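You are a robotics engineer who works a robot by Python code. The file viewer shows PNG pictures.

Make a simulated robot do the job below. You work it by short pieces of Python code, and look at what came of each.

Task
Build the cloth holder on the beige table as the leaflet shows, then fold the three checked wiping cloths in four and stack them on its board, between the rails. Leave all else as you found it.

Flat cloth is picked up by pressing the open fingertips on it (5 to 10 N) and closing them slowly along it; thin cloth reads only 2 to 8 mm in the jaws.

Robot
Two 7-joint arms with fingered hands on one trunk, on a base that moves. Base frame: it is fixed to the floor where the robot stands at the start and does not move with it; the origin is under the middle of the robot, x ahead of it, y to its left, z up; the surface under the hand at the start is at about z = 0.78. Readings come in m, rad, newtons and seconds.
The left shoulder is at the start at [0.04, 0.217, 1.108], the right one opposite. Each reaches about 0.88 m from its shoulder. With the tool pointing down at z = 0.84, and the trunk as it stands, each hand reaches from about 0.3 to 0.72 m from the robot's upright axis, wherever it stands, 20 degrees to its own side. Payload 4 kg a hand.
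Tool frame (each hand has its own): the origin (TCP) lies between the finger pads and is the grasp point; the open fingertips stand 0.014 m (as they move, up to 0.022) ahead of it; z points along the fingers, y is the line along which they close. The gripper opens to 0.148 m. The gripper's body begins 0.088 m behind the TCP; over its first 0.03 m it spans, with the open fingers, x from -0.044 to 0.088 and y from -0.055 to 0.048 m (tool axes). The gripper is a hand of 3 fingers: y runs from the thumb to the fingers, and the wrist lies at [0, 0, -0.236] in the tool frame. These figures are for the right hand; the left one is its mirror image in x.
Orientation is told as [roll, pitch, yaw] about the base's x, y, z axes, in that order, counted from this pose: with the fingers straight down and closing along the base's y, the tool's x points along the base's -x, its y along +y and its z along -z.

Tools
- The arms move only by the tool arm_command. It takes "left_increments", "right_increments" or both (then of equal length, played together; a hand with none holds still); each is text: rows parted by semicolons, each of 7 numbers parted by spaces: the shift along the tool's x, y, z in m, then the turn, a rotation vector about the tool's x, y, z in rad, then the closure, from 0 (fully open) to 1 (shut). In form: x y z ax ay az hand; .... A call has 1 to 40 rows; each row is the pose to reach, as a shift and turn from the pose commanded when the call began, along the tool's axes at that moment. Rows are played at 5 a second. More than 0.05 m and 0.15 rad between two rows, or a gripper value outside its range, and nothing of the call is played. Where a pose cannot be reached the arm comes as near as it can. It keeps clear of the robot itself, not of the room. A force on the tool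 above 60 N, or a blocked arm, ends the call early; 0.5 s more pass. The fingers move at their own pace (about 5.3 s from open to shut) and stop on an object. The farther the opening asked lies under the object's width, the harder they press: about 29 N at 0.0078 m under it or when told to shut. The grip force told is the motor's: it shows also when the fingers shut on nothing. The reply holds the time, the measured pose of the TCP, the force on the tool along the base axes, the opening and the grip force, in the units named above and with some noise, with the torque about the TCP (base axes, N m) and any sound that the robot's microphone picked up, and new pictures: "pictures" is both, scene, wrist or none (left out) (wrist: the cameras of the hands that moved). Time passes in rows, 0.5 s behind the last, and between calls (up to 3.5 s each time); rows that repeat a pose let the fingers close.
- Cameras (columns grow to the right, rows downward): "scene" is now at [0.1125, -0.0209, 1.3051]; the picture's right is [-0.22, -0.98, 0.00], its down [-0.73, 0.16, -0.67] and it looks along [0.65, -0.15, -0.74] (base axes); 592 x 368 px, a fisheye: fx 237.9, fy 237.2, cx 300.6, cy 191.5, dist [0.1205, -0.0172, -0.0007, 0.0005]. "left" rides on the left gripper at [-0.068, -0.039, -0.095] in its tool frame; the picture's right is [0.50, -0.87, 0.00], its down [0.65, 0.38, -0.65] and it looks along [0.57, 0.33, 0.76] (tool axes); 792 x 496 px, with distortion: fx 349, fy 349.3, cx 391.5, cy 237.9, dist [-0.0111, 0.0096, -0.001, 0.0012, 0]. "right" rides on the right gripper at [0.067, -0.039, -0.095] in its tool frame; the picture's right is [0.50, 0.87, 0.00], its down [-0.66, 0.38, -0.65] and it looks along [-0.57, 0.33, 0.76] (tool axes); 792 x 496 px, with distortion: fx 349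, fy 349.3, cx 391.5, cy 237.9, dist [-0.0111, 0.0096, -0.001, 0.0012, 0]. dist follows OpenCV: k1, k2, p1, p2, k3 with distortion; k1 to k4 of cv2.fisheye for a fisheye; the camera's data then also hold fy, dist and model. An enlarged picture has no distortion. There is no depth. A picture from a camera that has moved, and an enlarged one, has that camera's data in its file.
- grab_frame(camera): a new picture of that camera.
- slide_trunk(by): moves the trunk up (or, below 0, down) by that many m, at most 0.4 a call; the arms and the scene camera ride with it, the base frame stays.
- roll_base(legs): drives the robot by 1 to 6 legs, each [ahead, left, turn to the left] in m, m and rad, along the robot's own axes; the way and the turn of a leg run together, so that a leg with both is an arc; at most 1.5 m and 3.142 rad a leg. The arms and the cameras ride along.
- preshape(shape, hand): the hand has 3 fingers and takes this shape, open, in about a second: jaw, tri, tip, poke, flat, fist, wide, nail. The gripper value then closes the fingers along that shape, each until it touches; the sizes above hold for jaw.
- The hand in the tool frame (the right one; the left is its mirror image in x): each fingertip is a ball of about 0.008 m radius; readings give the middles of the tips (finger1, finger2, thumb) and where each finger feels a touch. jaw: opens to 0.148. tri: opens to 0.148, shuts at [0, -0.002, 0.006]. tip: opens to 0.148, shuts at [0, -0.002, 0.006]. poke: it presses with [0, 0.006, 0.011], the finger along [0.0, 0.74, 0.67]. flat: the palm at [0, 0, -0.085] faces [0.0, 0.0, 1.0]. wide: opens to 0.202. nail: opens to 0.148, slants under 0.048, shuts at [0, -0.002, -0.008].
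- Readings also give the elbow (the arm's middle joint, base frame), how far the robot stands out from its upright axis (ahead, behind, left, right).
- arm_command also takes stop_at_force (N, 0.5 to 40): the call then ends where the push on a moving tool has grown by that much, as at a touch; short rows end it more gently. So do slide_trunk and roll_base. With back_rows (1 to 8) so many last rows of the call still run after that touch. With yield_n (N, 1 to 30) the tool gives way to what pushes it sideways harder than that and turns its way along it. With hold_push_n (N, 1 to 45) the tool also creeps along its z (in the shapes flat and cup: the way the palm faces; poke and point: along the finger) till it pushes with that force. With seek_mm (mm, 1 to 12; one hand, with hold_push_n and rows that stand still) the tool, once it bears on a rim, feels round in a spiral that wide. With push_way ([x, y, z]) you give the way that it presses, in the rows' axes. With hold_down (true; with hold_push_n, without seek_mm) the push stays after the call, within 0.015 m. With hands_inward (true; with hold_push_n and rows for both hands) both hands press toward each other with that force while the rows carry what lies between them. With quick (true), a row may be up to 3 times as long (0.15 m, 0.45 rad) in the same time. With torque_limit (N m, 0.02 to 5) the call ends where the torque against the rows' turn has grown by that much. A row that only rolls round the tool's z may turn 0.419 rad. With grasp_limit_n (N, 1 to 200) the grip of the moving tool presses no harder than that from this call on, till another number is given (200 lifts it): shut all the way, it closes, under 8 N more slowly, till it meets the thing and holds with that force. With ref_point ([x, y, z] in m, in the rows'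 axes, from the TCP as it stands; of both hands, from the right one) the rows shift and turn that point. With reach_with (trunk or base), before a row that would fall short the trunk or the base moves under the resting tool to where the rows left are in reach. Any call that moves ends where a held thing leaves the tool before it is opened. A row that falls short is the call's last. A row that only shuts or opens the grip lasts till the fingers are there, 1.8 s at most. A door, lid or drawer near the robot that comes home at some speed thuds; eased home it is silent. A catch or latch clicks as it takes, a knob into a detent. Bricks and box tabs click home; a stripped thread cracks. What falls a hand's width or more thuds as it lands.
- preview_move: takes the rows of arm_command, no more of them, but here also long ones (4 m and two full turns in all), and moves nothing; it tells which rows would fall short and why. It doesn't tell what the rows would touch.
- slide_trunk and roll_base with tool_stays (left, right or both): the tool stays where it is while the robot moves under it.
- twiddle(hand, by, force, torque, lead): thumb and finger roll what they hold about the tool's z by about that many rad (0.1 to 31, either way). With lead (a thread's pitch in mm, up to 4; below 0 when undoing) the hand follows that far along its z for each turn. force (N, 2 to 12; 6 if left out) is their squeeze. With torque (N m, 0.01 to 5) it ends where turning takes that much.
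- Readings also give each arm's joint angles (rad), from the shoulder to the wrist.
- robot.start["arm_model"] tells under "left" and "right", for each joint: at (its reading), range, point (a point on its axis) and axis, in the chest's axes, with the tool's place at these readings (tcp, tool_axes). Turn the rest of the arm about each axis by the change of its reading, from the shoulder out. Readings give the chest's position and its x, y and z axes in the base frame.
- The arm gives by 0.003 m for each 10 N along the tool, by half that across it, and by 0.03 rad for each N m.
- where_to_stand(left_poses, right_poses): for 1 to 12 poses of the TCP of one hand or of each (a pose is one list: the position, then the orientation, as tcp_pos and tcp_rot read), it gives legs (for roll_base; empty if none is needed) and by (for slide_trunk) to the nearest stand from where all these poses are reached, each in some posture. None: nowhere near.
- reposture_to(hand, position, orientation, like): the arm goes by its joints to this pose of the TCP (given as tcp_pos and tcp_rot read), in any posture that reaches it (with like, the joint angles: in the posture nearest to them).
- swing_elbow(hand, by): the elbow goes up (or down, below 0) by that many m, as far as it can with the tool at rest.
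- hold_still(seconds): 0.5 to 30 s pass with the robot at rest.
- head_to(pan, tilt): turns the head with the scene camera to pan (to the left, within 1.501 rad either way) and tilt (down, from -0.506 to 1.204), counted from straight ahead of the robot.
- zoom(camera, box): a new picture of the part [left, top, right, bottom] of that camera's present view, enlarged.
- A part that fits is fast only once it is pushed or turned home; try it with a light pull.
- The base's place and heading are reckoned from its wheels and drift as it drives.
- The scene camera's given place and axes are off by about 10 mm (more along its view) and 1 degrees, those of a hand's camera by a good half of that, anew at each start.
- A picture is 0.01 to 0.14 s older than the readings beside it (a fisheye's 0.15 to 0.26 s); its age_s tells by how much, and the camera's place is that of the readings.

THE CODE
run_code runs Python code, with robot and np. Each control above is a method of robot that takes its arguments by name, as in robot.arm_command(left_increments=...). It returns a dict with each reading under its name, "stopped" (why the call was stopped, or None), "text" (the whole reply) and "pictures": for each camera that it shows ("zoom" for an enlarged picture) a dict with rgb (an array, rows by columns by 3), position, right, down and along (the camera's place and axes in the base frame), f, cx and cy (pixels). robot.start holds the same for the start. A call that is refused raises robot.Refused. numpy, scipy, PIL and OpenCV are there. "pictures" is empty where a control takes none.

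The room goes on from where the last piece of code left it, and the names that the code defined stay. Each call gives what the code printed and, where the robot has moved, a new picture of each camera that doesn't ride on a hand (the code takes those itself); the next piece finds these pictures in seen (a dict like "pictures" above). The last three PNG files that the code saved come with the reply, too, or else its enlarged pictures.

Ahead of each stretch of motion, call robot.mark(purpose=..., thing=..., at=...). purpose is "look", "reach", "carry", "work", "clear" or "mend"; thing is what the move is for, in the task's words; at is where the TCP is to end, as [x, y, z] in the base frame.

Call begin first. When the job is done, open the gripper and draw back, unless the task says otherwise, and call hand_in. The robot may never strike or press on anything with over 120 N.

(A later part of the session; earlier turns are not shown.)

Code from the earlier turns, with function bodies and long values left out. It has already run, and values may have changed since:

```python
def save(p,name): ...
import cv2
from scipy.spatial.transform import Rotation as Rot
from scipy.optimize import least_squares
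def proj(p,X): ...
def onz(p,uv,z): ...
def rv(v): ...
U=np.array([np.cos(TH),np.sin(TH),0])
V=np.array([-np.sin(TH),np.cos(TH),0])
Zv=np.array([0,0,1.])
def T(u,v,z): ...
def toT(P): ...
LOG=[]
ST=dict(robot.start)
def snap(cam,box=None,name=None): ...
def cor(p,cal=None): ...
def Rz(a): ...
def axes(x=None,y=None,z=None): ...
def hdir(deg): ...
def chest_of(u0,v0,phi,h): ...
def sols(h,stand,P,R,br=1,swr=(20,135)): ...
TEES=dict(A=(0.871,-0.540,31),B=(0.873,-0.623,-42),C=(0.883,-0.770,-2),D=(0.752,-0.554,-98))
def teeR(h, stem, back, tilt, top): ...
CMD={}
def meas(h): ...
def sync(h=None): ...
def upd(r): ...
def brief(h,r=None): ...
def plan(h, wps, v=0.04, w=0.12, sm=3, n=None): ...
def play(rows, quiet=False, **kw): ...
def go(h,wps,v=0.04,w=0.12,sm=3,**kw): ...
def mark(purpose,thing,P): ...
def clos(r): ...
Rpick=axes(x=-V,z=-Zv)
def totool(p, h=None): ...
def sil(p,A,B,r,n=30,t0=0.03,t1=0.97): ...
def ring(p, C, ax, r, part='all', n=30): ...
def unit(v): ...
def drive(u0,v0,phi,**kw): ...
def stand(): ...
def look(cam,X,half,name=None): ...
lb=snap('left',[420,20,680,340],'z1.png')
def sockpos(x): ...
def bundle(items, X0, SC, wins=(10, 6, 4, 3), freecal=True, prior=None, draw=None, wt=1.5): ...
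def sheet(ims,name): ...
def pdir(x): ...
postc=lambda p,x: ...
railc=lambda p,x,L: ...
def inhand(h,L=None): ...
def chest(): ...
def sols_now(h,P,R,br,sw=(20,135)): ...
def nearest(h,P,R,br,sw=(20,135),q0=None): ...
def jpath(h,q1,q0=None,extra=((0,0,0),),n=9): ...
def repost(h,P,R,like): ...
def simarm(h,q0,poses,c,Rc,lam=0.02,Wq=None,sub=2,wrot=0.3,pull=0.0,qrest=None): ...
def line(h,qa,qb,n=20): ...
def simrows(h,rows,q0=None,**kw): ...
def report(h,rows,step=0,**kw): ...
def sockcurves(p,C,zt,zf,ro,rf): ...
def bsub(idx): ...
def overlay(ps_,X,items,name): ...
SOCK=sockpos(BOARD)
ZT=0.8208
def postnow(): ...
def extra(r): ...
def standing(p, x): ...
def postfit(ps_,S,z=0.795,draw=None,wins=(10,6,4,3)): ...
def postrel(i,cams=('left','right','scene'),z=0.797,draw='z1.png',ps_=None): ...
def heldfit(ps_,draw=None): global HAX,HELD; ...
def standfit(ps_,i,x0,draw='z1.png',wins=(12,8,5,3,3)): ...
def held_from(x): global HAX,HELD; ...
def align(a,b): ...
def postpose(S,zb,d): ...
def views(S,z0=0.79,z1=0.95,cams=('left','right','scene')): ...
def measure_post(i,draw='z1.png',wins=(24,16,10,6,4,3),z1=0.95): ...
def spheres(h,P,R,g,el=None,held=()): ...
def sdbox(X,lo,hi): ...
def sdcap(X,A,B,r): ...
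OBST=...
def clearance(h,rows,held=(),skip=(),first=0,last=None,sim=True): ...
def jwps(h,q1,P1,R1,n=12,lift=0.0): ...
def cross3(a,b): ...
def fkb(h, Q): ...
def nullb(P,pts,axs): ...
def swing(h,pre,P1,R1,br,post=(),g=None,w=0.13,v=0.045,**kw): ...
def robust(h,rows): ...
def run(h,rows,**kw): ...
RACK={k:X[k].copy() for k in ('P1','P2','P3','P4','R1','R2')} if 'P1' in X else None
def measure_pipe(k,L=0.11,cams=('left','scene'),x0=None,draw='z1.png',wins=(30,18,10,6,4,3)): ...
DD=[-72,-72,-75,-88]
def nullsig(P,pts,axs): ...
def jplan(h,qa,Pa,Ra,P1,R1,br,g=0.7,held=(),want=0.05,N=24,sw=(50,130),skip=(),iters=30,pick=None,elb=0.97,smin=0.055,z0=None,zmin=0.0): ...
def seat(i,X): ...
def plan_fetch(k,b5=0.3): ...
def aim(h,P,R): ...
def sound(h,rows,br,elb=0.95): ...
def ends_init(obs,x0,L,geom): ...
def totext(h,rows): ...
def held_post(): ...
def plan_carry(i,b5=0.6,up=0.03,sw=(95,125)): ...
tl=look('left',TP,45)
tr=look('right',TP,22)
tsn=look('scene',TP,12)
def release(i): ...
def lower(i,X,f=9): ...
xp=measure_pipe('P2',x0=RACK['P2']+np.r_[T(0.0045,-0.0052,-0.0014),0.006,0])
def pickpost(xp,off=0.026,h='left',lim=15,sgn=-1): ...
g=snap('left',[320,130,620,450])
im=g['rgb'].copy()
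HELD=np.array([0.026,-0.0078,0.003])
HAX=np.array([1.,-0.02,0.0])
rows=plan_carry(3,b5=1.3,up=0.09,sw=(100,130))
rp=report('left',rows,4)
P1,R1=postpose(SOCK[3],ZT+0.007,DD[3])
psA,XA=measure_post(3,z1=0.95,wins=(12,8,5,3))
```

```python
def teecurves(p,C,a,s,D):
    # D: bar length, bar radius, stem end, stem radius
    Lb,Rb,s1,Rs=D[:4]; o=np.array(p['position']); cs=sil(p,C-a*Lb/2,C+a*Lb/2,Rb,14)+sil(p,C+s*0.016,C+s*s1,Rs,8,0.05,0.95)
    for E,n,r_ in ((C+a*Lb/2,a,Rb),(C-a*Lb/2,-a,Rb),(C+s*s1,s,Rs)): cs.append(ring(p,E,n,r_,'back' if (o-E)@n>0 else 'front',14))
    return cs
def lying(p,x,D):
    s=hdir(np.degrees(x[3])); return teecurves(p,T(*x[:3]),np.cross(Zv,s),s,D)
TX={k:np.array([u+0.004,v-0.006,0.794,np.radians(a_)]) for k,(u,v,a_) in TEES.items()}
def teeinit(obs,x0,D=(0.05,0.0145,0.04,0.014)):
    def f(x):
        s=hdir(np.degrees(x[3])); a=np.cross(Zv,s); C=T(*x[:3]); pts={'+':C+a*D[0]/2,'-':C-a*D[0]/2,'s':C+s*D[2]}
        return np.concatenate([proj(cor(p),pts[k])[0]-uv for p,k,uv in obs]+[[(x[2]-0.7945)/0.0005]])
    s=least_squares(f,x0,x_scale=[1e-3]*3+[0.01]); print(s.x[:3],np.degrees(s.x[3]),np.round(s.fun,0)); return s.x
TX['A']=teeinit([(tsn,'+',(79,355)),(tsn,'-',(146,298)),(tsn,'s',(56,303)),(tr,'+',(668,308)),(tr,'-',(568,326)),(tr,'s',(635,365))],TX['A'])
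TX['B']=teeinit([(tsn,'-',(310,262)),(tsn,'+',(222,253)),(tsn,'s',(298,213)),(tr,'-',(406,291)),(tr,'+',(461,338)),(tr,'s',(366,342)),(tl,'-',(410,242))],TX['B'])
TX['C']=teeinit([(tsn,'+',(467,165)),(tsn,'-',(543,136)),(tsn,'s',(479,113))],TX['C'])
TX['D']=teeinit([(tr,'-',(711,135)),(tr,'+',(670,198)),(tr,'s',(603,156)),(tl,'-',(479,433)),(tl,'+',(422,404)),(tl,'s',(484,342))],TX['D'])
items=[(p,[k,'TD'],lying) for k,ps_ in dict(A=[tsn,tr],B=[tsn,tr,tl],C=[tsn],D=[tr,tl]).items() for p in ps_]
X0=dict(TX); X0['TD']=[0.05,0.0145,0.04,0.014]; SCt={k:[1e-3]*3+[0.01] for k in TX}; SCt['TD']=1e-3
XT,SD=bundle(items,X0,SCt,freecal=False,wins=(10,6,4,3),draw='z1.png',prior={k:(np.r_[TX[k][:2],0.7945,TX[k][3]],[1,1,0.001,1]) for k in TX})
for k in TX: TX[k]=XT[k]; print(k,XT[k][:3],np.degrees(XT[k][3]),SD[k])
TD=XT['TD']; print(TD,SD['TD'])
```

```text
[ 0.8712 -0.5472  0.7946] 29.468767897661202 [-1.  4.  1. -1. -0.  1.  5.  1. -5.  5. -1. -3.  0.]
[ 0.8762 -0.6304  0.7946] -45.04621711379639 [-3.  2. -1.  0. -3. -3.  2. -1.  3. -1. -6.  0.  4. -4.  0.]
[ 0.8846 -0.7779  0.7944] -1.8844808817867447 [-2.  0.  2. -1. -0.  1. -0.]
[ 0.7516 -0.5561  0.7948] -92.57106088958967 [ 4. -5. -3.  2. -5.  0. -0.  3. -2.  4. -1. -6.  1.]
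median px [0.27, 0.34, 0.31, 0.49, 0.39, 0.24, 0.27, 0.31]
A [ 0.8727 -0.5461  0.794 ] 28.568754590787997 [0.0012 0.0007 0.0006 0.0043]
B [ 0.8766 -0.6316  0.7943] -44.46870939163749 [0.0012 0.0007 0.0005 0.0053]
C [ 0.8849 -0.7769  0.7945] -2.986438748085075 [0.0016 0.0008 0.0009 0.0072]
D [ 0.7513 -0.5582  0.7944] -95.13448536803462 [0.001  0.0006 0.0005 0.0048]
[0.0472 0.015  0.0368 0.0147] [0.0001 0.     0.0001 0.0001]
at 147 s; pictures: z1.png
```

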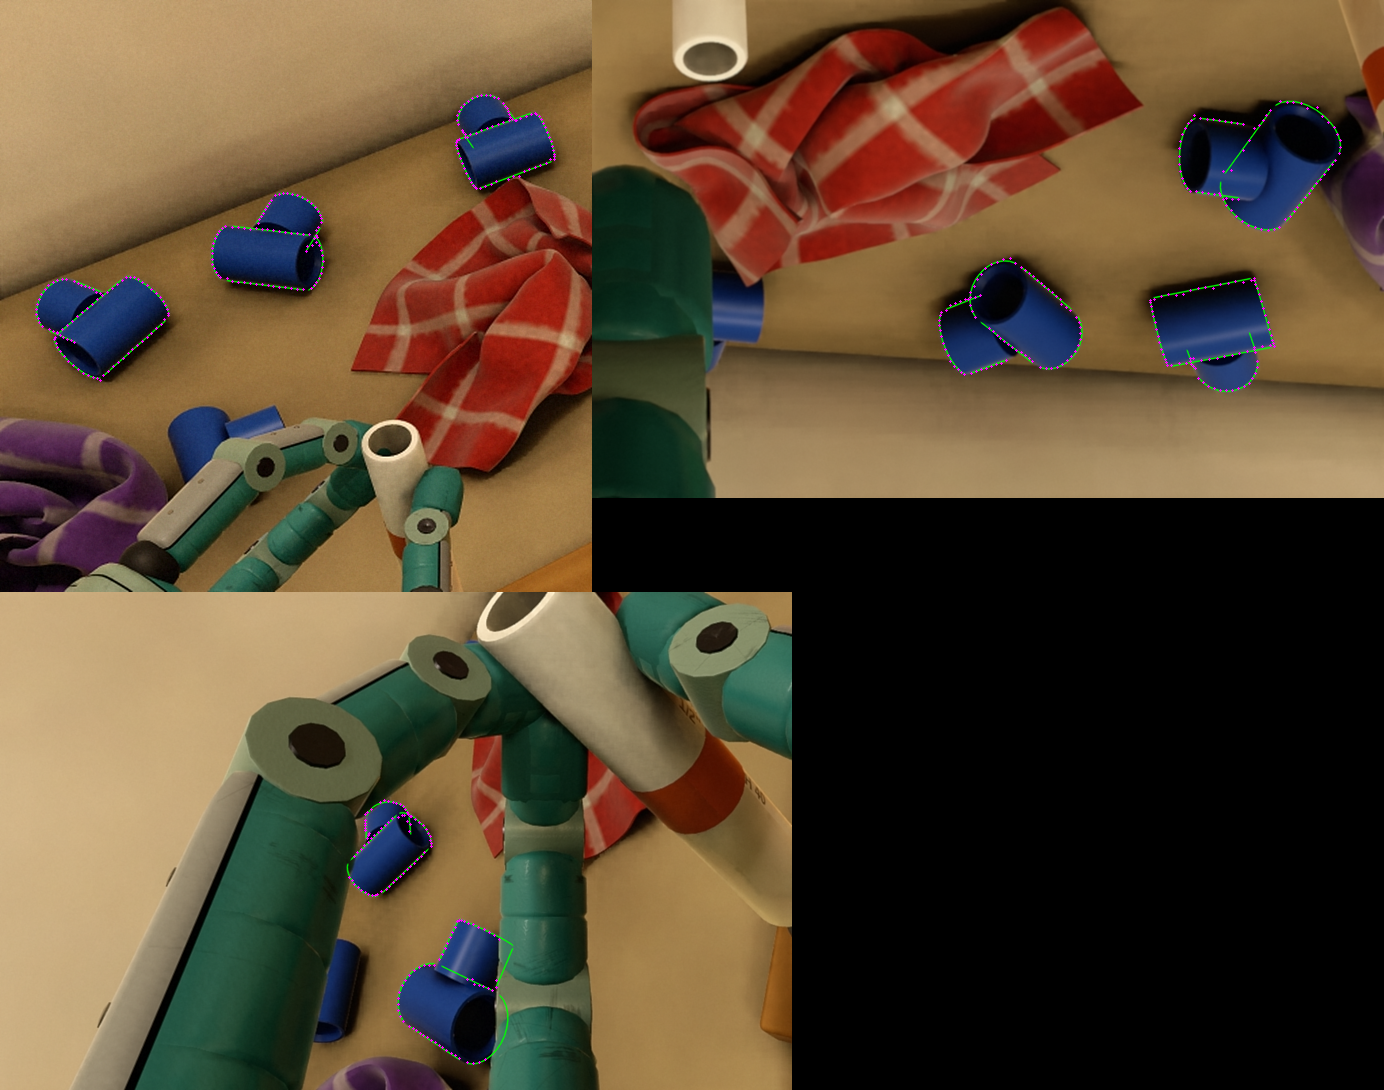

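```python
def best(h,st,P,R,label,sw=(60,125)):
    out=[]
    for br in (1,-1):
        Q,E,s,M=sols(h,st,P,R,br,sw)
        if len(Q):
            i=np.argmax(M); out.append('%s sw%d m%.2f'%(np.round(Q[i],1),s[i],M[i]))
        else: out.append('-')
    print(label,' | '.join(out))
for st in [(0.05,-0.62,-55,1.13),(0.06,-0.58,-62,1.2)]:
    print(st)
    for n in TX: best('left',st,T(*TX[n][:3]),teeR('left',hdir(np.degrees(TX[n][3])),Zv,13,'t'),'tee '+n)
for st in [(0.05,-0.62,-55,1.2),(0.05,-0.62,-35,1.2),(0.05,-0.62,-20,1.2),(0.015,-0.495,-22,1.24)]:
    print(st)
    for i in range(4): best('left',st,SOCK[i]+0.925*Zv,teeR('left',-Zv,V,13,'t'),'put %d'%i)
for st in [(0.04,-0.52,42,1.13)]:
    print(st)
    for n in TX: best('right',st,T(*TX[n][:3]),teeR('right',hdir(np.degrees(TX[n][3])),Zv,13,'t'),'tee '+n)
    for i in range(4): best('right',st,SOCK[i]+0.925*Zv,teeR('right',-Zv,-V,13,'t'),'put %d'%i)
```

```text
(0.05, -0.62, -55, 1.13)
tee A [ 1.4  1.3 -1.8  1.1 -2.   1.4 -2.3] sw108 m0.74 | [ 0.6  1.2 -0.3  1.1  1.5 -1.9  1.7] sw66 m0.76
tee B [ 0.8  1.1 -0.6  0.9 -2.4  1.6  2.5] sw72 m0.49 | [ 0.8  1.1 -0.5  0.9  1.7 -1.7  0.3] sw66 m0.65
tee C [ 1.5  0.7 -2.1  0.5 -1.6  1.3 -2.9] sw119 m0.15 | [ 1.2  0.7 -1.   0.5  1.5 -1.6  1.1] sw66 m0.17
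tee D [ 1.2  1.6 -1.6  1.5 -1.7  1.2  1.9] sw108 m0.74 | [-0.1  1.2  0.4  1.5  2.  -2.  -0.3] sw66 m0.91
(0.06, -0.58, -62, 1.2)
tee A [ 0.8  1.4 -1.2  1.1 -2.1  1.3 -2.1] sw108 m0.76 | [ 0.2  1.1 -0.   1.1  1.4 -1.8  1.7] sw66 m0.77
tee B [ 0.4  1.1 -0.3  1.  -2.4  1.5  2.6] sw72 m0.41 | [ 0.4  1.1 -0.2  1.   1.5 -1.5  0.3] sw66 m0.65
tee C [ 1.1  0.7 -0.9  0.4 -2.6  1.4 -2.9] sw66 m0.07 | [ 1.1  0.7 -0.9  0.4  1.4 -1.4  1. ] sw66 m0.07
tee D [ 1.5  1.6 -2.2  1.5 -1.5  0.9  2. ] sw119 m0.40 | [ 1.5  1.6 -2.2  1.5  2.1 -0.9 -0.6] sw119 m0.40
(0.05, -0.62, -55, 1.2)
put 0 [-0.3  0.9  0.1  2.  -1.7  0.5 -0.9] sw66 m0.33 | [-0.3  0.9  0.1  2.   1.8 -0.5  2.5] sw66 m0.33
put 1 [-0.3  1.1 -0.4  2.4  2.7  0.4  1. ] sw90 m0.08 | [-0.3  1.1 -0.4  2.4 -0.2 -0.4 -2. ] sw90 m0.08
put 2 [ 2.1  2.4 -2.4  2.  -0.9  0.9 -1.9] sw90 m0.15 | [ 2.2  2.4 -2.4  2.   2.6 -1.   1.9] sw84 m0.15
put 3 [ 1.9  2.6 -2.5  2.3 -0.8  0.6 -2. ] sw108 m0.01 | [ 1.9  2.6 -2.5  2.3  2.6 -0.6  1.5] sw108 m0.01
(0.05, -0.62, -35, 1.2)
put 0 [ 0.5  0.8 -0.7  1.8 -1.6  0.5 -0.9] sw66 m0.29 | [ 1.5  0.9 -2.2  1.8 -1.5 -0.5 -0.1] sw119 m0.31
put 1 [ 0.8  1.  -1.5  2.3  2.6  0.4  1.3] sw90 m0.26 | [ 0.8  1.  -1.5  2.3 -0.3 -0.4 -1.7] sw90 m0.26
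put 2 [-0.3  0.9  0.2  1.9 -1.3  1.  -1.5] sw66 m0.62 | [-0.3  0.9  0.2  1.9  2.4 -1.   2.2] sw66 m0.48
put 3 - | -
(0.05, -0.62, -20, 1.2)
put 0 [ 0.8  0.6 -1.1  1.6 -1.4  0.5 -1.1] sw66 m0.30 | [ 1.5  0.5 -2.2  1.6 -1.7 -0.5  0.3] sw119 m0.32
put 1 [ 1.4  0.5 -2.2  2.1  2.   0.6  2.1] sw114 m0.36 | [ 1.4  0.5 -2.2  2.1 -0.8 -0.6 -0.8] sw114 m0.36
put 2 [ 0.3  0.9 -0.5  1.7 -1.3  1.  -1.5] sw66 m0.58 | [ 0.3  0.9 -0.5  1.7  2.4 -1.   2.1] sw66 m0.46
put 3 [-0.2  0.9 -0.2  2.2 -1.5  0.8 -1.3] sw66 m0.30 | [-0.2  0.9 -0.2  2.2  2.  -0.8  2.3] sw66 m0.30
(0.015, -0.495, -22, 1.24)
put 0 [ 0.9  0.3 -1.2  1.1 -0.9  0.5 -1.6] sw66 m0.29 | [ 1.4  0.2 -2.2  1.1 -1.9 -0.6  0.6] sw119 m0.36
put 1 [ 1.4  0.2 -2.2  1.6  1.9  0.6  2.4] sw114 m0.37 | [ 1.4  0.2 -2.2  1.6 -0.9 -0.6 -0.5] sw114 m0.37
put 2 [ 0.6  0.7 -0.9  1.5 -1.2  0.7 -1.6] sw66 m0.44 | [ 0.6  0.7 -0.9  1.5  2.4 -0.7  2. ] sw66 m0.44
put 3 [ 1.3  0.8 -2.2  2.   1.4  0.6  2.5] sw119 m0.33 | [ 1.3  0.8 -2.2  2.  -1.4 -0.6 -0.4] sw119 m0.33
(0.04, -0.52, 42, 1.13)
tee A [ 1.1  0.8 -0.9  0.7 -2.5  1.6  2.7] sw66 m0.35 | [ 1.1  0.8 -0.9  0.7  1.6 -1.6  0.5] sw66 m0.38
tee B [ 1.2  0.8 -1.2  0.5 -2.5  1.7 -2.4] sw78 m0.23 | [ 1.2  0.8 -0.9  0.5  1.4 -1.7  1.7] sw66 m0.23
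tee C [ 1.   1.1 -0.7  0.5 -2.5  1.5  2.8] sw66 m0.19 | [ 1.   1.1 -0.7  0.5  1.5 -1.5  0.6] sw66 m0.19
tee D [ 1.4  1.  -1.7  1.2 -2.2  1.8 -1.1] sw102 m0.66 | [ 1.   0.9 -0.8  1.2  1.9 -2.4 -2.9] sw66 m0.10
put 0 [ 1.8  2.1 -2.1  1.3 -0.9  1.9 -2.5] sw102 m0.44 | [ 1.5  2.  -2.1  1.3 -2.6 -1.9  1.6] sw119 m0.27
put 1 [ 1.5  2.4 -2.1  1.7 -0.7  1.8 -2.7] sw119 m0.15 | [ 1.5  2.4 -2.1  1.7 -2.8 -1.8  1.5] sw119 m0.06
put 2 [ 1.3  1.9 -2.   1.9 -0.1  1.  -2.5] sw119 m0.54 | [ 2.5  2.3 -2.3  1.9  2.7 -1.4  2.3] sw66 m0.20
put 3 [ 1.8  2.4 -2.2  2.3 -0.8  0.9 -1.9] sw102 m0.20 | [ 1.9  2.5 -2.2  2.3  2.7 -1.   1.9] sw90 m0.10
at 147 s; pictures: none, as the robot has not moved
```

```python
def sc1(h,st,P,R,sw,br=1):
    Q,E,s,M=sols(h,st,P,R,br,sw); return M.max() if len(M) else -1
def putR(i,yaw=0,tilt=13): return teeR('right',-Zv,-hdir(90+yaw),tilt,'t')
res=[]
for phi in (36,40,44,48):
  for v0 in (-0.58,-0.54,-0.5,-0.46):
    for ch in (1.08,1.13,1.18):
        st=(0.05,v0,phi,ch)
        pk=[sc1('right',st,T(*TX[n][:3]),teeR('right',hdir(np.degrees(TX[n][3])),Zv,13,'t'),(60,115)) for n in TX]
        pt=[sc1('right',st,SOCK[i]+0.925*Zv,putR(i,y),(80,125)) for i,y in enumerate((0,6,0,0))]
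        rl=[sc1('right',st,T(0.45,-0.135,0.803),Rpick,(60,125)),sc1('right',st,T(0.405,-0.135,0.803),Rpick,(60,125))]+[sc1('right',st,T(u,v,0.92),axes(x=U,z=-Zv),(60,125)) for u in (0.785,0.6) for v in (-0.613,-0.823)]
        res.append((round(min(pk+pt),2),phi,v0,ch,np.round(pk,2),np.round(pt,2),np.round(rl,2)))
res.sort(key=lambda r:-r[0])
for r in res[:14]: print(*r)
```

```text
0.2 40 -0.5 1.13 [0.34 0.34 0.2  0.65] [0.43 0.21 0.54 0.22] [0.49 0.46 0.72 0.67 0.42 0.59]
0.17 40 -0.46 1.08 [0.36 0.44 0.17 0.66] [0.43 0.18 0.57 0.23] [0.61 0.57 0.68 0.51 0.45 0.58]
0.15 40 -0.5 1.08 [0.33 0.42 0.2  0.67] [0.45 0.21 0.56 0.15] [0.5  0.46 0.68 0.52 0.45 0.61]
0.14 36 -0.5 1.08 [0.35 0.27 0.22 0.67] [0.52 0.27 0.57 0.14] [0.4  0.37 0.7  0.61 0.49 0.63]
0.14 44 -0.5 1.13 [0.31 0.46 0.18 0.64] [0.38 0.14 0.54 0.22] [0.59 0.55 0.68 0.73 0.38 0.52]
0.14 44 -0.5 1.18 [0.32 0.33 0.15 0.74] [0.33 0.14 0.24 0.18] [0.57 0.53 0.79 0.68 0.38 0.52]
0.12 44 -0.5 1.08 [0.31 0.53 0.19 0.66] [0.38 0.12 0.51 0.15] [0.6  0.56 0.69 0.7  0.41 0.53]
0.1 44 -0.46 1.08 [0.34 0.54 0.27 0.65] [0.36 0.1  0.47 0.12] [0.7  0.65 0.6  0.58 0.41 0.49]
0.09 40 -0.54 1.13 [0.3  0.27 0.09 0.67] [0.45 0.24 0.51 0.13] [0.35 0.33 0.76 0.68 0.44 0.52]
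0.09 44 -0.54 1.18 [0.27 0.27 0.09 0.73] [0.33 0.17 0.22 0.13] [0.44 0.41 0.79 0.72 0.4  0.51]
0.09 44 -0.46 1.13 [0.34 0.47 0.15 0.63] [0.25 0.09 0.51 0.16] [0.69 0.64 0.68 0.61 0.39 0.47]
0.08 44 -0.54 1.13 [0.26 0.42 0.08 0.66] [0.39 0.14 0.53 0.14] [0.46 0.43 0.7  0.54 0.4  0.51]
0.08 48 -0.54 1.18 [0.25 0.41 0.08 0.75] [0.31 0.08 0.24 0.14] [0.54 0.52 0.79 0.85 0.36 0.48]
0.07 48 -0.5 1.13 [0.3  0.55 0.18 0.64] [0.29 0.07 0.46 0.1 ] [0.68 0.63 0.68 0.76 0.35 0.42]
at 147 s; pictures: none, as the robot has not moved
```

```python
S2=(0.045,-0.5,41,1.12); c2,Rc2=chest_of(*S2); c1,Rc1=chest(); Rc1=Rz(ST['robot x, y, heading'][2])
Ppk=T(0.25,-0.04,1.0); Rpk=Rz(np.radians(35))@axes(x=-V,z=-Zv); hd=hdir(-72); Rpk=rv(np.radians(33)*np.cross(-Zv,hd))@Rpk
camv=totool(lb); al=Rpk@camv['along']; print('along',toT(al),'to board',toT(unit(T(0.5,-0.72,0.9)-(Ppk+Rpk@camv['position']))))
fake=dict(LOG[lb['id']-1]); fake['position']=Ppk+Rpk@camv['position']
for k in ('right','down','along'): fake[k]=Rpk@camv[k]
print(proj(fake,[S+0.92*Zv for S in SOCK]))
best('left',S2,Ppk,Rpk,'park')
Pn=c1+Rc1@Rc2.T@(Ppk-c2); Rn=Rc1@Rc2.T@Rpk; print(toT(Pn))
P,R=CMD['left']; pre=[(P-0.045*R[:,2]+0.01*Zv,R,None,0.025),(P-0.07*R[:,2]+0.09*Zv,R,None)]; z0=np.zeros(21); z0[4]=0.5
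rows=swing('left',pre,Pn,Rn,1,g=0.0,z0=z0,zmin=0.92); print(clearance('left',rows,first=4)); robust('left',rows); report('left',rows,4)
```

```text
along [ 0.1526 -0.9458 -0.2868] to board [ 0.3158 -0.935  -0.1615]
[[468.8323 287.2415]
 [417.9675 292.6849]
 [501.9459 270.5446]
 [437.6694 277.0767]]
park [ 1.6  0.9 -1.3  1.6 -1.7  2.   0.1] sw78 m0.87 | [ 1.6  0.9 -1.3  1.6  2.8 -2.  -1.8] sw78 m0.09
[ 0.5179 -0.4705  1.1235]
jplan cost 1.4 end err 0.0045 0.000 clear 0.050 sig 0.054 [ 2.17  0.82 -2.27  1.64 -1.01  1.47 -0.07]
{'n': 35, 'q': array([ 2.19,  0.82, -2.29,  1.66, -1.  ,  1.46, -0.07]), 'margin': 0.27, 'j': 3, 'err': 0.0016, 'elbz': 1.057, 'elb': array([ 0.44, -0.16,  1.38]), 'dq': 0.2, 'tcpz': 0.879}
{'post2': (0.031, 16, 'tip'), 'post3': (0.047, 4, 'tip')}
   0.12 0.02 [ 2.25  0.78 -2.41  1.66 -0.91  1.41 -0.12] 0.16 3 0.0016 1.051 0.19
   -0.12 0.02 [ 2.14  0.85 -2.19  1.66 -1.08  1.5  -0.04] 0.37 3 0.0016 1.064 0.2
   0 0.005 [ 2.19  0.82 -2.29  1.66 -1.    1.46 -0.07] 0.27 3 0.0002 1.057 0.2
   0 0.05 [ 2.18  0.83 -2.28  1.66 -1.01  1.47 -0.07] 0.29 3 0.0004 1.057 0.2
0 [ 0.88  0.78 -1.95  1.74 -1.69 -0.91 -1.73] tcp [ 0.436 -0.608  0.879] el [ 0.42 -0.17  1.06]
4 [ 0.98  1.03 -1.99  2.02 -1.72 -0.83 -1.75] tcp [ 0.43  -0.545  0.95 ] el [ 0.4  -0.09  1.12]
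8 [ 0.99  1.02 -1.88  2.04 -1.34 -0.72 -1.63] tcp [ 0.489 -0.558  0.953] el [ 0.41 -0.1   1.12]
12 [ 1.    0.99 -1.8   2.02 -0.94 -0.62 -1.49] tcp [ 0.533 -0.568  0.936] el [ 0.42 -0.11  1.12]
16 [ 1.07  0.98 -1.77  1.98 -0.62 -0.45 -1.31] tcp [ 0.558 -0.57   0.927] el [ 0.43 -0.12  1.13]
20 [ 1.17  1.04 -1.73  1.92 -0.4  -0.11 -1.12] tcp [ 0.571 -0.557  0.951] el [ 0.43 -0.1   1.16]
24 [ 1.48  1.17 -1.87  1.83 -0.38  0.57 -0.93] tcp [ 0.559 -0.506  1.033] el [ 0.41 -0.07  1.22]
28 [ 1.88  1.12 -2.1   1.73 -0.72  1.17 -0.53] tcp [ 0.52  -0.464  1.084] el [ 0.42 -0.08  1.28]
32 [ 2.16  0.87 -2.27  1.67 -0.97  1.43 -0.13] tcp [ 0.516 -0.469  1.118] el [ 0.44 -0.15  1.37]
34 [ 2.19  0.82 -2.29  1.66 -1.    1.46 -0.07] tcp [ 0.518 -0.47   1.123] el [ 0.44 -0.16  1.38]
at 147 s; pictures: none, as the robot has not moved
```

```python
P,R=CMD['left']; pre=[(P-0.045*R[:,2]+0.01*Zv,R,None,0.025),(P-0.08*R[:,2]+0.11*Zv,R,None)]
rows=swing('left',pre,Pn,Rn,1,g=0.0,z0=z0,zmin=0.97,want=0.07); cl=clearance('left',rows,first=4); print(cl); robust('left',rows)
if sound('left',rows,1) and min([v[0] for v in cl.values()]+[1])>0.04:
    mark('clear','orange post',Pn); r=run('left',rows)
    Pt=T(*TX['D'][:3]); mark('reach','blue tee',Pt)
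    r=drive(0.045,-0.5,41); r=upd(robot.slide_trunk(by=1.12-ST['chest position'][2])); sync(); stand(); brief('left'); brief('right')
    l2=snap('left',None,'l.png'); r2=snap('right',None,'r.png')
```

```text
jplan cost 1.5 end err 0.0045 0.001 clear 0.070 sig 0.053 [ 2.17  0.82 -2.27  1.64 -1.01  1.47 -0.07]
{'n': 38, 'q': array([ 2.19,  0.82, -2.29,  1.66, -1.  ,  1.46, -0.07]), 'margin': 0.27, 'j': 3, 'err': 0.0014, 'elbz': 1.057, 'elb': array([ 0.44, -0.16,  1.38]), 'dq': 0.21, 'tcpz': 0.879}
{'post3': (0.052, 4, 'tip')}
   0.12 0.02 [ 2.25  0.79 -2.4   1.66 -0.91  1.41 -0.12] 0.17 3 0.0014 1.051 0.21
   -0.12 0.02 [ 2.14  0.85 -2.2   1.66 -1.08  1.5  -0.04] 0.36 4 0.0014 1.064 0.21
   0 0.005 [ 2.19  0.82 -2.29  1.66 -1.    1.46 -0.07] 0.27 3 0.0002 1.057 0.21
   0 0.05 [ 2.19  0.83 -2.28  1.66 -1.01  1.46 -0.07] 0.29 3 0.0004 1.057 0.21
left t=154.7 uvz [ 0.5179 -0.4705  1.1234] F [ 0.4 -1.7  1.2] w 0.1472 gf 0.1 q [ 2.14  0.86 -2.2   1.66 -1.07  1.5  -0.03] stopped: None
elbow [ 0.443 -0.154  1.368]
leg [ 0.0298 -0.0106] 1.1057324668249435
stand [ 0.043 -0.5   40.5    1.243] None
stand [ 0.043 -0.5   40.5    1.121] None
left t=160.0 uvz [ 0.254  -0.0407  1.0016] F [ 1.5 -0.6  1.4] w 0.1472 gf 0.1 q [ 2.14  0.86 -2.2   1.66 -1.07  1.5  -0.03] stopped: None
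right t=160.0 uvz [ 0.4972 -0.4726  1.0052] F [-0.1 -0.4  0. ] w 0.1478 gf 0.0 q [ 1.7   1.04 -1.26  2.24 -2.12  2.35  1.96] stopped: None
at 160 s; pictures: scene, l.png, r.png
```

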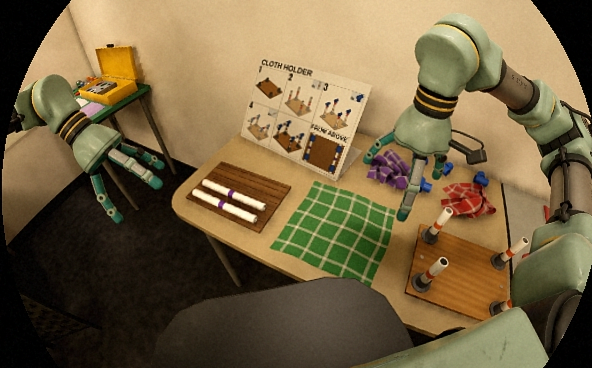

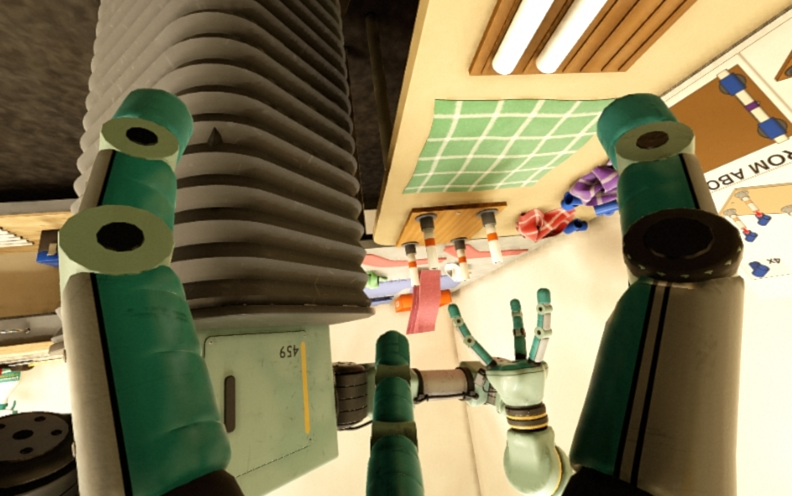

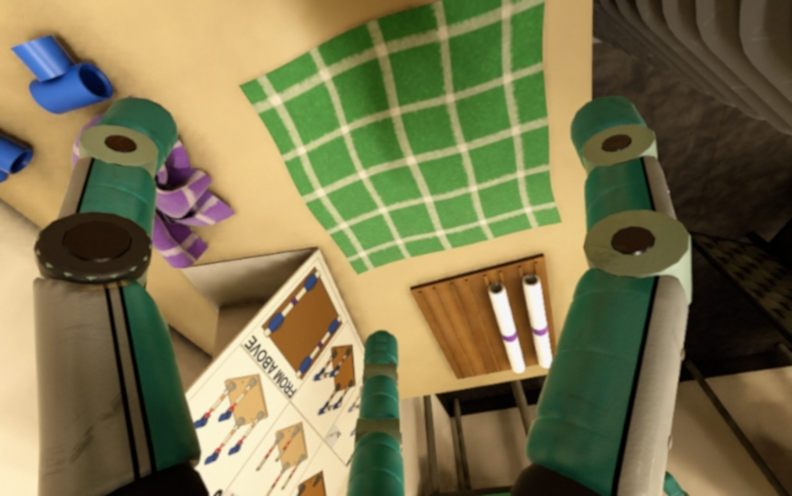

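```python
g=snap('scene',[235,55,385,185],'z1.png')
mark('look','blue tee',meas('right')[0])
r=upd(robot.head_to(pan=-0.8,tilt=0.8))
def postsfit(ps_,x0,idx=None,draw='z2.png',wins=(24,16,10,6,4,3),zt=0.821):
    def fn(ids):
        def f(p,x):
            S=sockpos(np.r_[x[:3],0.14,0.21]); cs=[]
            for i in ids: cs+=sockcurves(p,S[i],zt,zt-0.0234,0.0139,0.0231)[1:]+standing(p,np.r_[toT(S[i])[:2],0.7958,0,0])
            return cs
        return f
    X,SD=bundle([(p,['b'],fn(idx[k] if idx else range(4))) for k,p in enumerate(ps_)],{'b':x0},{'b':[1e-3,1e-3,0.01]},freecal=False,draw=draw,wins=wins); print('board',X['b'],SD['b']); return X['b']
PP=[S+z*Zv for S in SOCK for z in (0.79,0.91)]
pa=look('left',PP,15); pb=look('scene',PP,14)
BD=postsfit([pa,pb],np.r_[0.4975,-0.7184,0.002])
```

```text
median px [0.45, 0.49]
board [ 0.5017 -0.7129  0.0123] [0.0007 0.0005 0.0009]
at 161 s; pictures: scene, z1.png, z2.png
```

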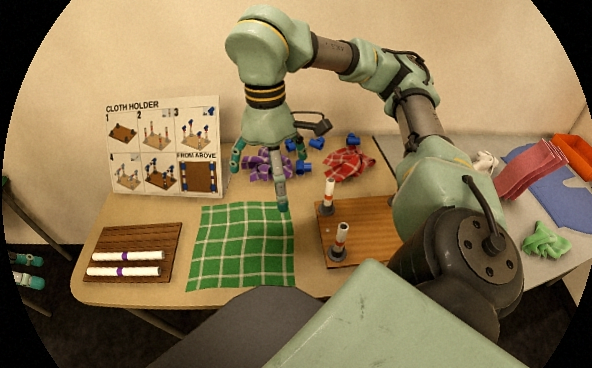

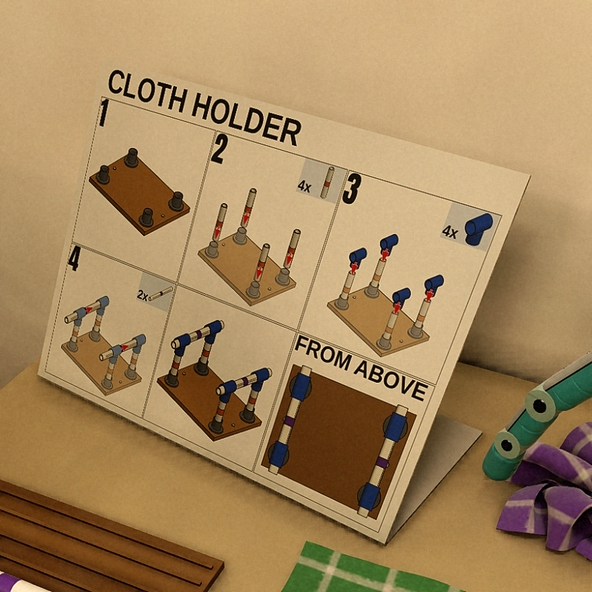

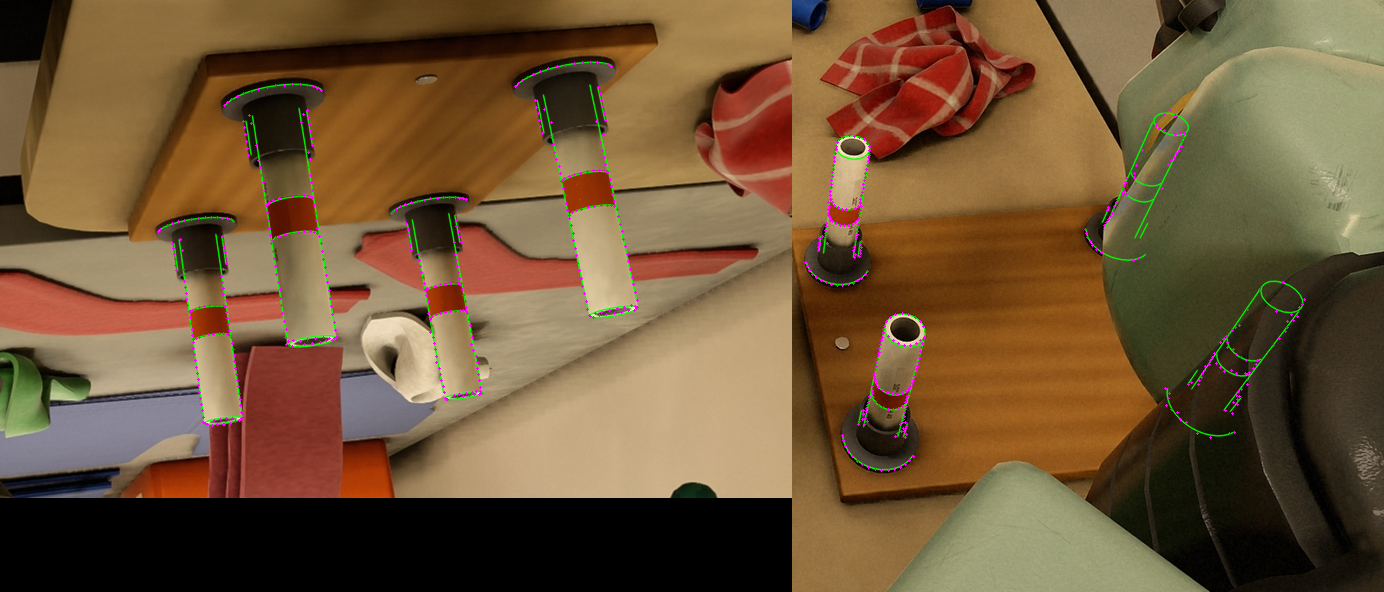

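```python
def driftfn(old,new):
    # old,new: board (u,v,yaw) before and after a drive
    R=Rz(new[2]-old[2])[:2,:2]; return (lambda uv:R@(np.array(uv[:2])-old[:2])+new[:2]),new[2]-old[2]
df,dth=driftfn(np.r_[0.4975,-0.7184,0.002],BD)
for k in TX: TX[k][:2]=df(TX[k]); TX[k][3]+=dth
SOCK=sockpos(np.r_[BD,0.14,0.21]); print([toT(s)[:2] for s in SOCK])
RAILS={k:np.r_[T(*df(toT(RACK[k][:3])+[0.009,-0.008,0]),0.7995),-0.02,0] for k in ('R1','R2')}
TP=[T(*TX[k][:3]) for k in TX]
ta=look('scene',TP,14); tb=look('right',[TP[0],TP[3]],70); tc=look('left',TP,18)
items=[(p,[k],lambda p,x:lying(p,x,TD)) for k,ps_ in dict(A=[ta,tc],B=[ta,tc],C=[ta],D=[ta,tb,tc]).items() for p in ps_]
XT,SD=bundle(items,dict(TX),SCt,freecal=False,wins=(16,10,6,4,3),draw='z1.png',prior={k:(np.r_[TX[k][:2],0.7943,TX[k][3]],[1,1,0.0005,1]) for k in TX})
for k in TX: print(k,XT[k][:3],np.degrees(XT[k][3]),XT[k]-TX[k])
```

```text
[array([ 0.573 , -0.8171]), array([ 0.433 , -0.8188]), array([ 0.5704, -0.6071]), array([ 0.4304, -0.6088])]
median px [0.29, 0.42, 0.22, 0.48, 0.27, 0.38, 0.51, 0.61]
A [ 0.872  -0.5353  0.7945] 28.838518042372876 [-0.0031  0.0014  0.0004 -0.0056]
B [ 0.878  -0.6208  0.794 ] -43.45577020821589 [-0.0019  0.0015 -0.0003  0.0074]
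C [ 0.8881 -0.7659  0.7943] -2.2995857724270916 [-0.0017  0.0015 -0.0002  0.0017]
D [ 0.7523 -0.549   0.7942] -94.37351558127452 [-0.0016  0.0012 -0.0001  0.003 ]
at 161 s; pictures: z1.png
```

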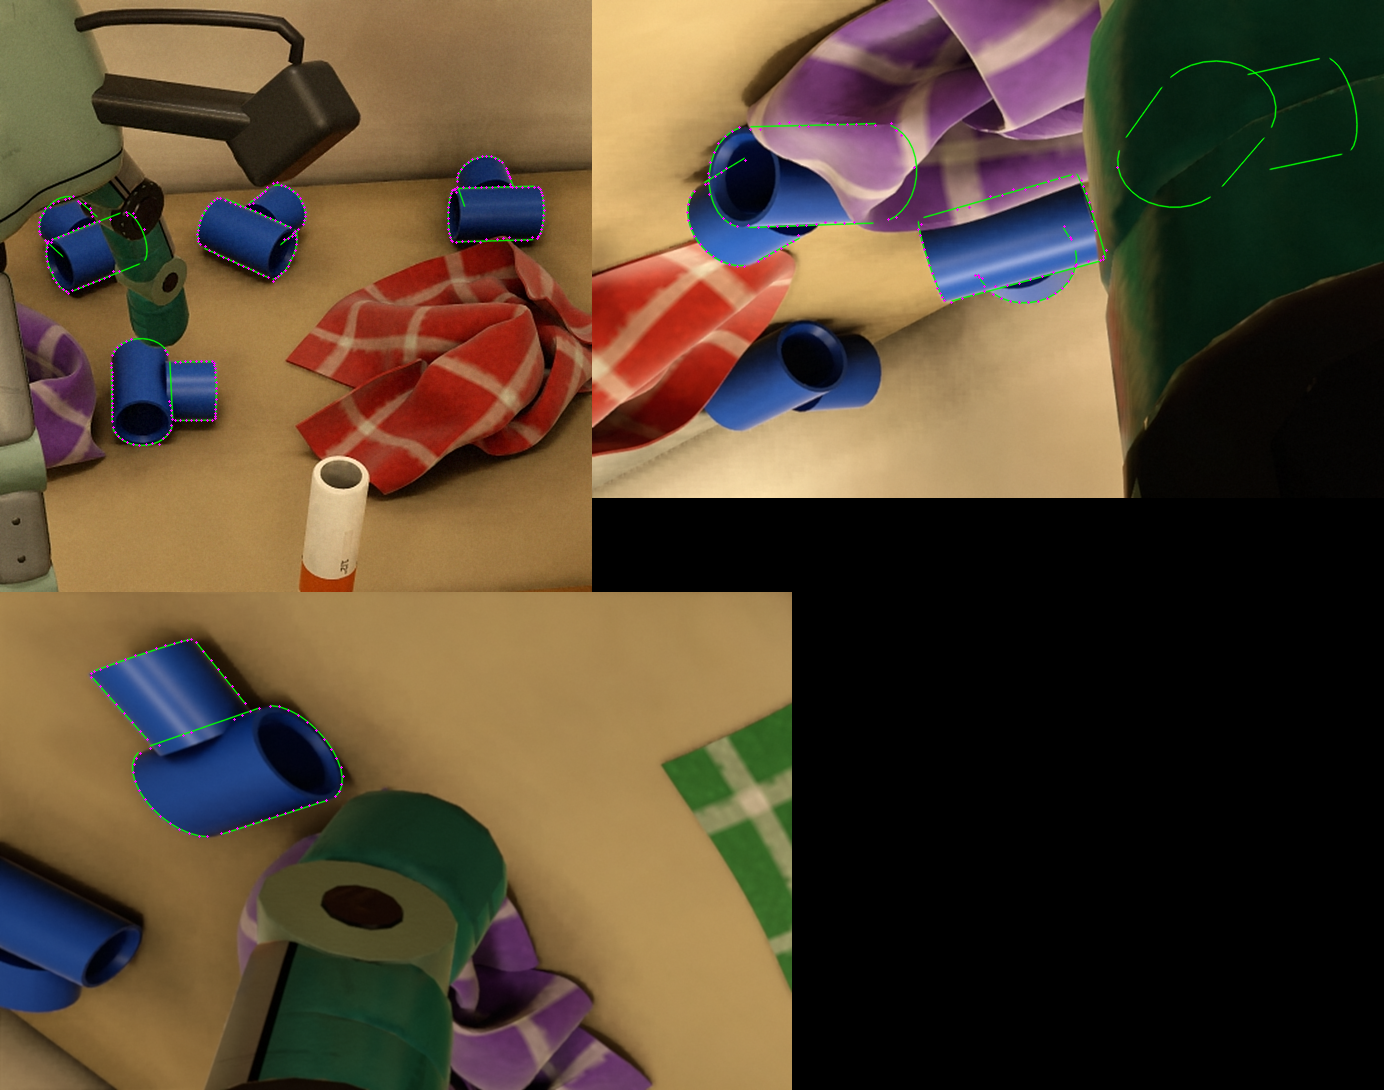

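```python
for k in TX: TX[k]=XT[k]
def orthoT(p,ur,vr,z,res=0.001,grid=0.05,marks=()):
    us=np.arange(ur[1],ur[0],-res); vs=np.arange(vr[1],vr[0],-res); Vv,Uu=np.meshgrid(vs,us); Pw=Uu.reshape(-1,1)*U+Vv.reshape(-1,1)*V+z*Zv
    uv=proj(cor(p),Pw).astype(np.float32).reshape(len(us),len(vs),2); im=np.ascontiguousarray(cv2.remap(p['rgb'],uv[...,0],uv[...,1],cv2.INTER_CUBIC))
    if grid:
        ov=im.copy(); tx=[]
        for gu in np.arange(np.ceil(ur[0]/grid)*grid,ur[1],grid): y=int(round((ur[1]-gu)/res)); cv2.line(ov,(0,y),(im.shape[1],y),(0,255,255),1); tx.append(('%.2f'%gu,(2,y-2)))
        for gv in np.arange(np.ceil(vr[0]/grid)*grid,vr[1],grid): x=int(round((vr[1]-gv)/res)); cv2.line(ov,(x,0),(x,im.shape[0]),(0,255,255),1); tx.append(('%.2f'%gv,(x+2,12)))
        im=cv2.addWeighted(im,0.75,ov,0.25,0)
        for t,o in tx: cv2.putText(im,t,o,0,0.4,(255,255,255),1,cv2.LINE_AA)
    for m in marks: cv2.circle(im,(int(round((vr[1]-m[1])/res)),int(round((ur[1]-m[0])/res))),int((m[2] if len(m)>2 else 0.003)/res),(255,255,0),1,cv2.LINE_AA)
    return im
mk=[]
for k in TX:
    u,v,z,a_=TX[k]; s=np.array([np.cos(a_),np.sin(a_)]); n=np.array([-s[1],s[0]]); c0=np.array([u,v])
    mk+=[(*(c0-0.027*s),0.009),(*(c0+0.027*s+0.031*n),0.009),(*(c0+0.027*s-0.031*n),0.009)]
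save(orthoT(ta,(0.66,0.98),(-0.87,-0.47),0.785,0.0005,marks=mk),'z1.png')
print('back edge',toT(onz(cor(ta),[(20,196),(400,174),(585,166)],0.7795)))
g=snap('left',[500,170,640,280],'z2.png')
for k in range(len(LOG)):
    if LOG[k]['cam']=='left' and abs(LOG[k]['st']['clock']-27.7)<0.2: print(k,LOG[k]['f'])
```

```text
back edge [[ 0.9533 -0.4979  0.7795]
 [ 0.9562 -0.7294  0.7795]
 [ 0.9548 -0.8447  0.7795]]
30 349.0
31 541.8
at 161 s; pictures: z1.png, z2.png
```

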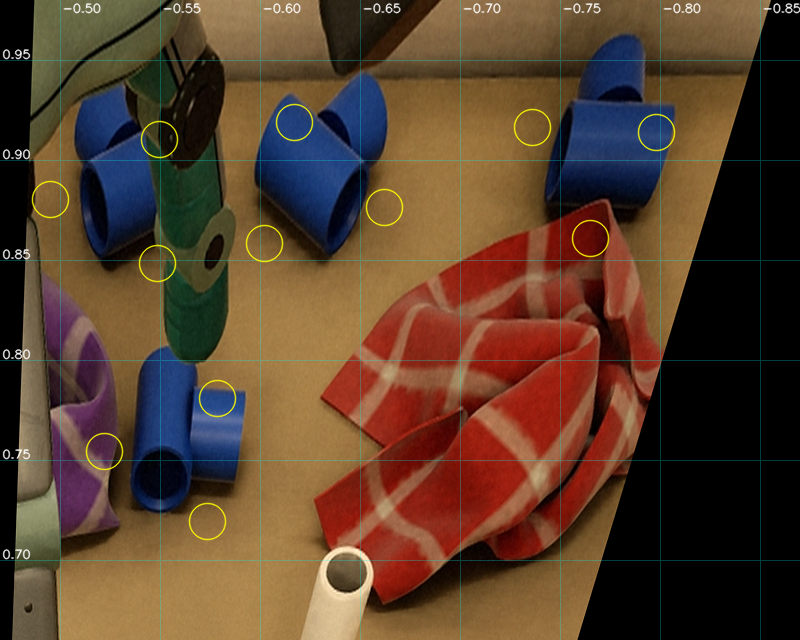

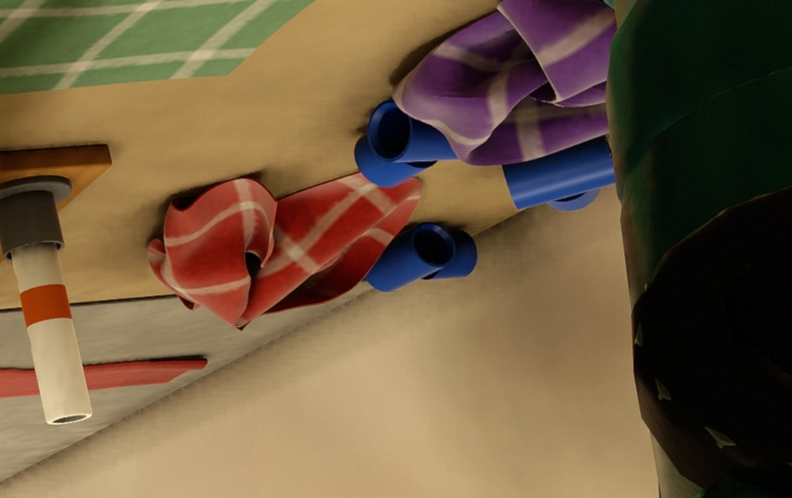

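```python
OBST['wall']=lambda X:0.953-X[:,0]
OBST['heaps']=lambda X:np.minimum(sdbox(X,(0.70,-0.53,0.7),(0.84,-0.33,0.82)),sdbox(X,(0.675,-0.82,0.7),(0.85,-0.63,0.82)))
ALPHA=12
def teegrasp(x,alpha=None):
    s=hdir(np.degrees(x[3])); R=teeR('right',s,Zv,alpha or ALPHA,'t'); return T(*x[:3])-R@np.array([0,-0.008,0.0036]),R
Pg,R=teegrasp(TX['A']); print(toT(Pg))
Ph=Pg+0.05*Zv-0.01*U
wp=[(T(0.70,-0.52,0.96),Rot.from_matrix(CMD['right'][1]@rv(0.7*Rot.from_matrix(CMD['right'][1].T@R).as_rotvec())).as_matrix(),0.4,0.03),(Ph+0.03*Zv-0.02*U,R,clos(0.038),0.03),(Ph,R,clos(0.037),0.02)]
rows=plan('right',wp); print(report('right',rows),clearance('right',rows))
rows2=plan('right',wp+[(Pg,R,None)]); print(report('right',rows2),clearance('right',rows2))
mark('reach','blue tee',Pg); r=run('right',rows); sync('right')
def measure_tee(k,cams=('right','scene'),draw='z1.png'):
    C=T(*TX[k][:3]); ps_=[look(cm,[C+0.03*U,C-0.03*U,C+0.03*V,C-0.03*V],{'scene':14,'left':20,'right':60}[cm]) for cm in cams]
    X,SD=bundle([(p,[k],lambda p,x:lying(p,x,TD)) for p in ps_],{k:TX[k]},SCt,freecal=False,wins=(24,16,10,6,4,3),draw=draw,prior={k:(np.r_[TX[k][:2],0.7943,TX[k][3]],[0.004,0.004,0.0005,0.03])})
    print(k,X[k],'change',X[k]-TX[k]); TX[k]=X[k]; return ps_
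ps_=measure_tee('A')
```

```text
[ 0.8782 -0.5319  0.7997]
{'n': 21, 'q': array([ 1.3 ,  0.92, -1.1 ,  0.86, -2.4 ,  1.72,  2.71]), 'margin': 0.24, 'j': 7, 'err': 0.0014, 'elbz': 1.069, 'elb': array([ 0.57, -0.69,  1.07]), 'dq': 0.14, 'tcpz': 0.85} {'heaps': (0.016, 20, 'tip'), 'wall': (0.031, 20, 'pip'), 'table': (0.047, 20, 'tip')}
{'n': 23, 'q': array([ 1.23,  0.84, -1.07,  0.69, -2.37,  1.59,  2.67]), 'margin': 0.24, 'j': 7, 'err': 0.0013, 'elbz': 1.048, 'elb': array([ 0.57, -0.67,  1.05]), 'dq': 0.14, 'tcpz': 0.8} {'table': (-0.003, 22, 'tip'), 'heaps': (0.01, 20, 'tip'), 'wall': (0.021, 22, 'pip')}
right t=166.9 uvz [ 0.8675 -0.5325  0.8503] F [-0.4 -0.2 -0.2] w 0.0587 gf 0.0 q [ 1.29  0.92 -1.08  0.87 -2.43  1.74  2.7 ] stopped: None
elbow [ 0.575 -0.692  1.068]
median px [0.46, 0.2]
A [ 0.875  -0.5371  0.7947  0.5131] change [ 0.003  -0.0018  0.0002  0.0098]
at 167 s; pictures: scene, z1.png
```

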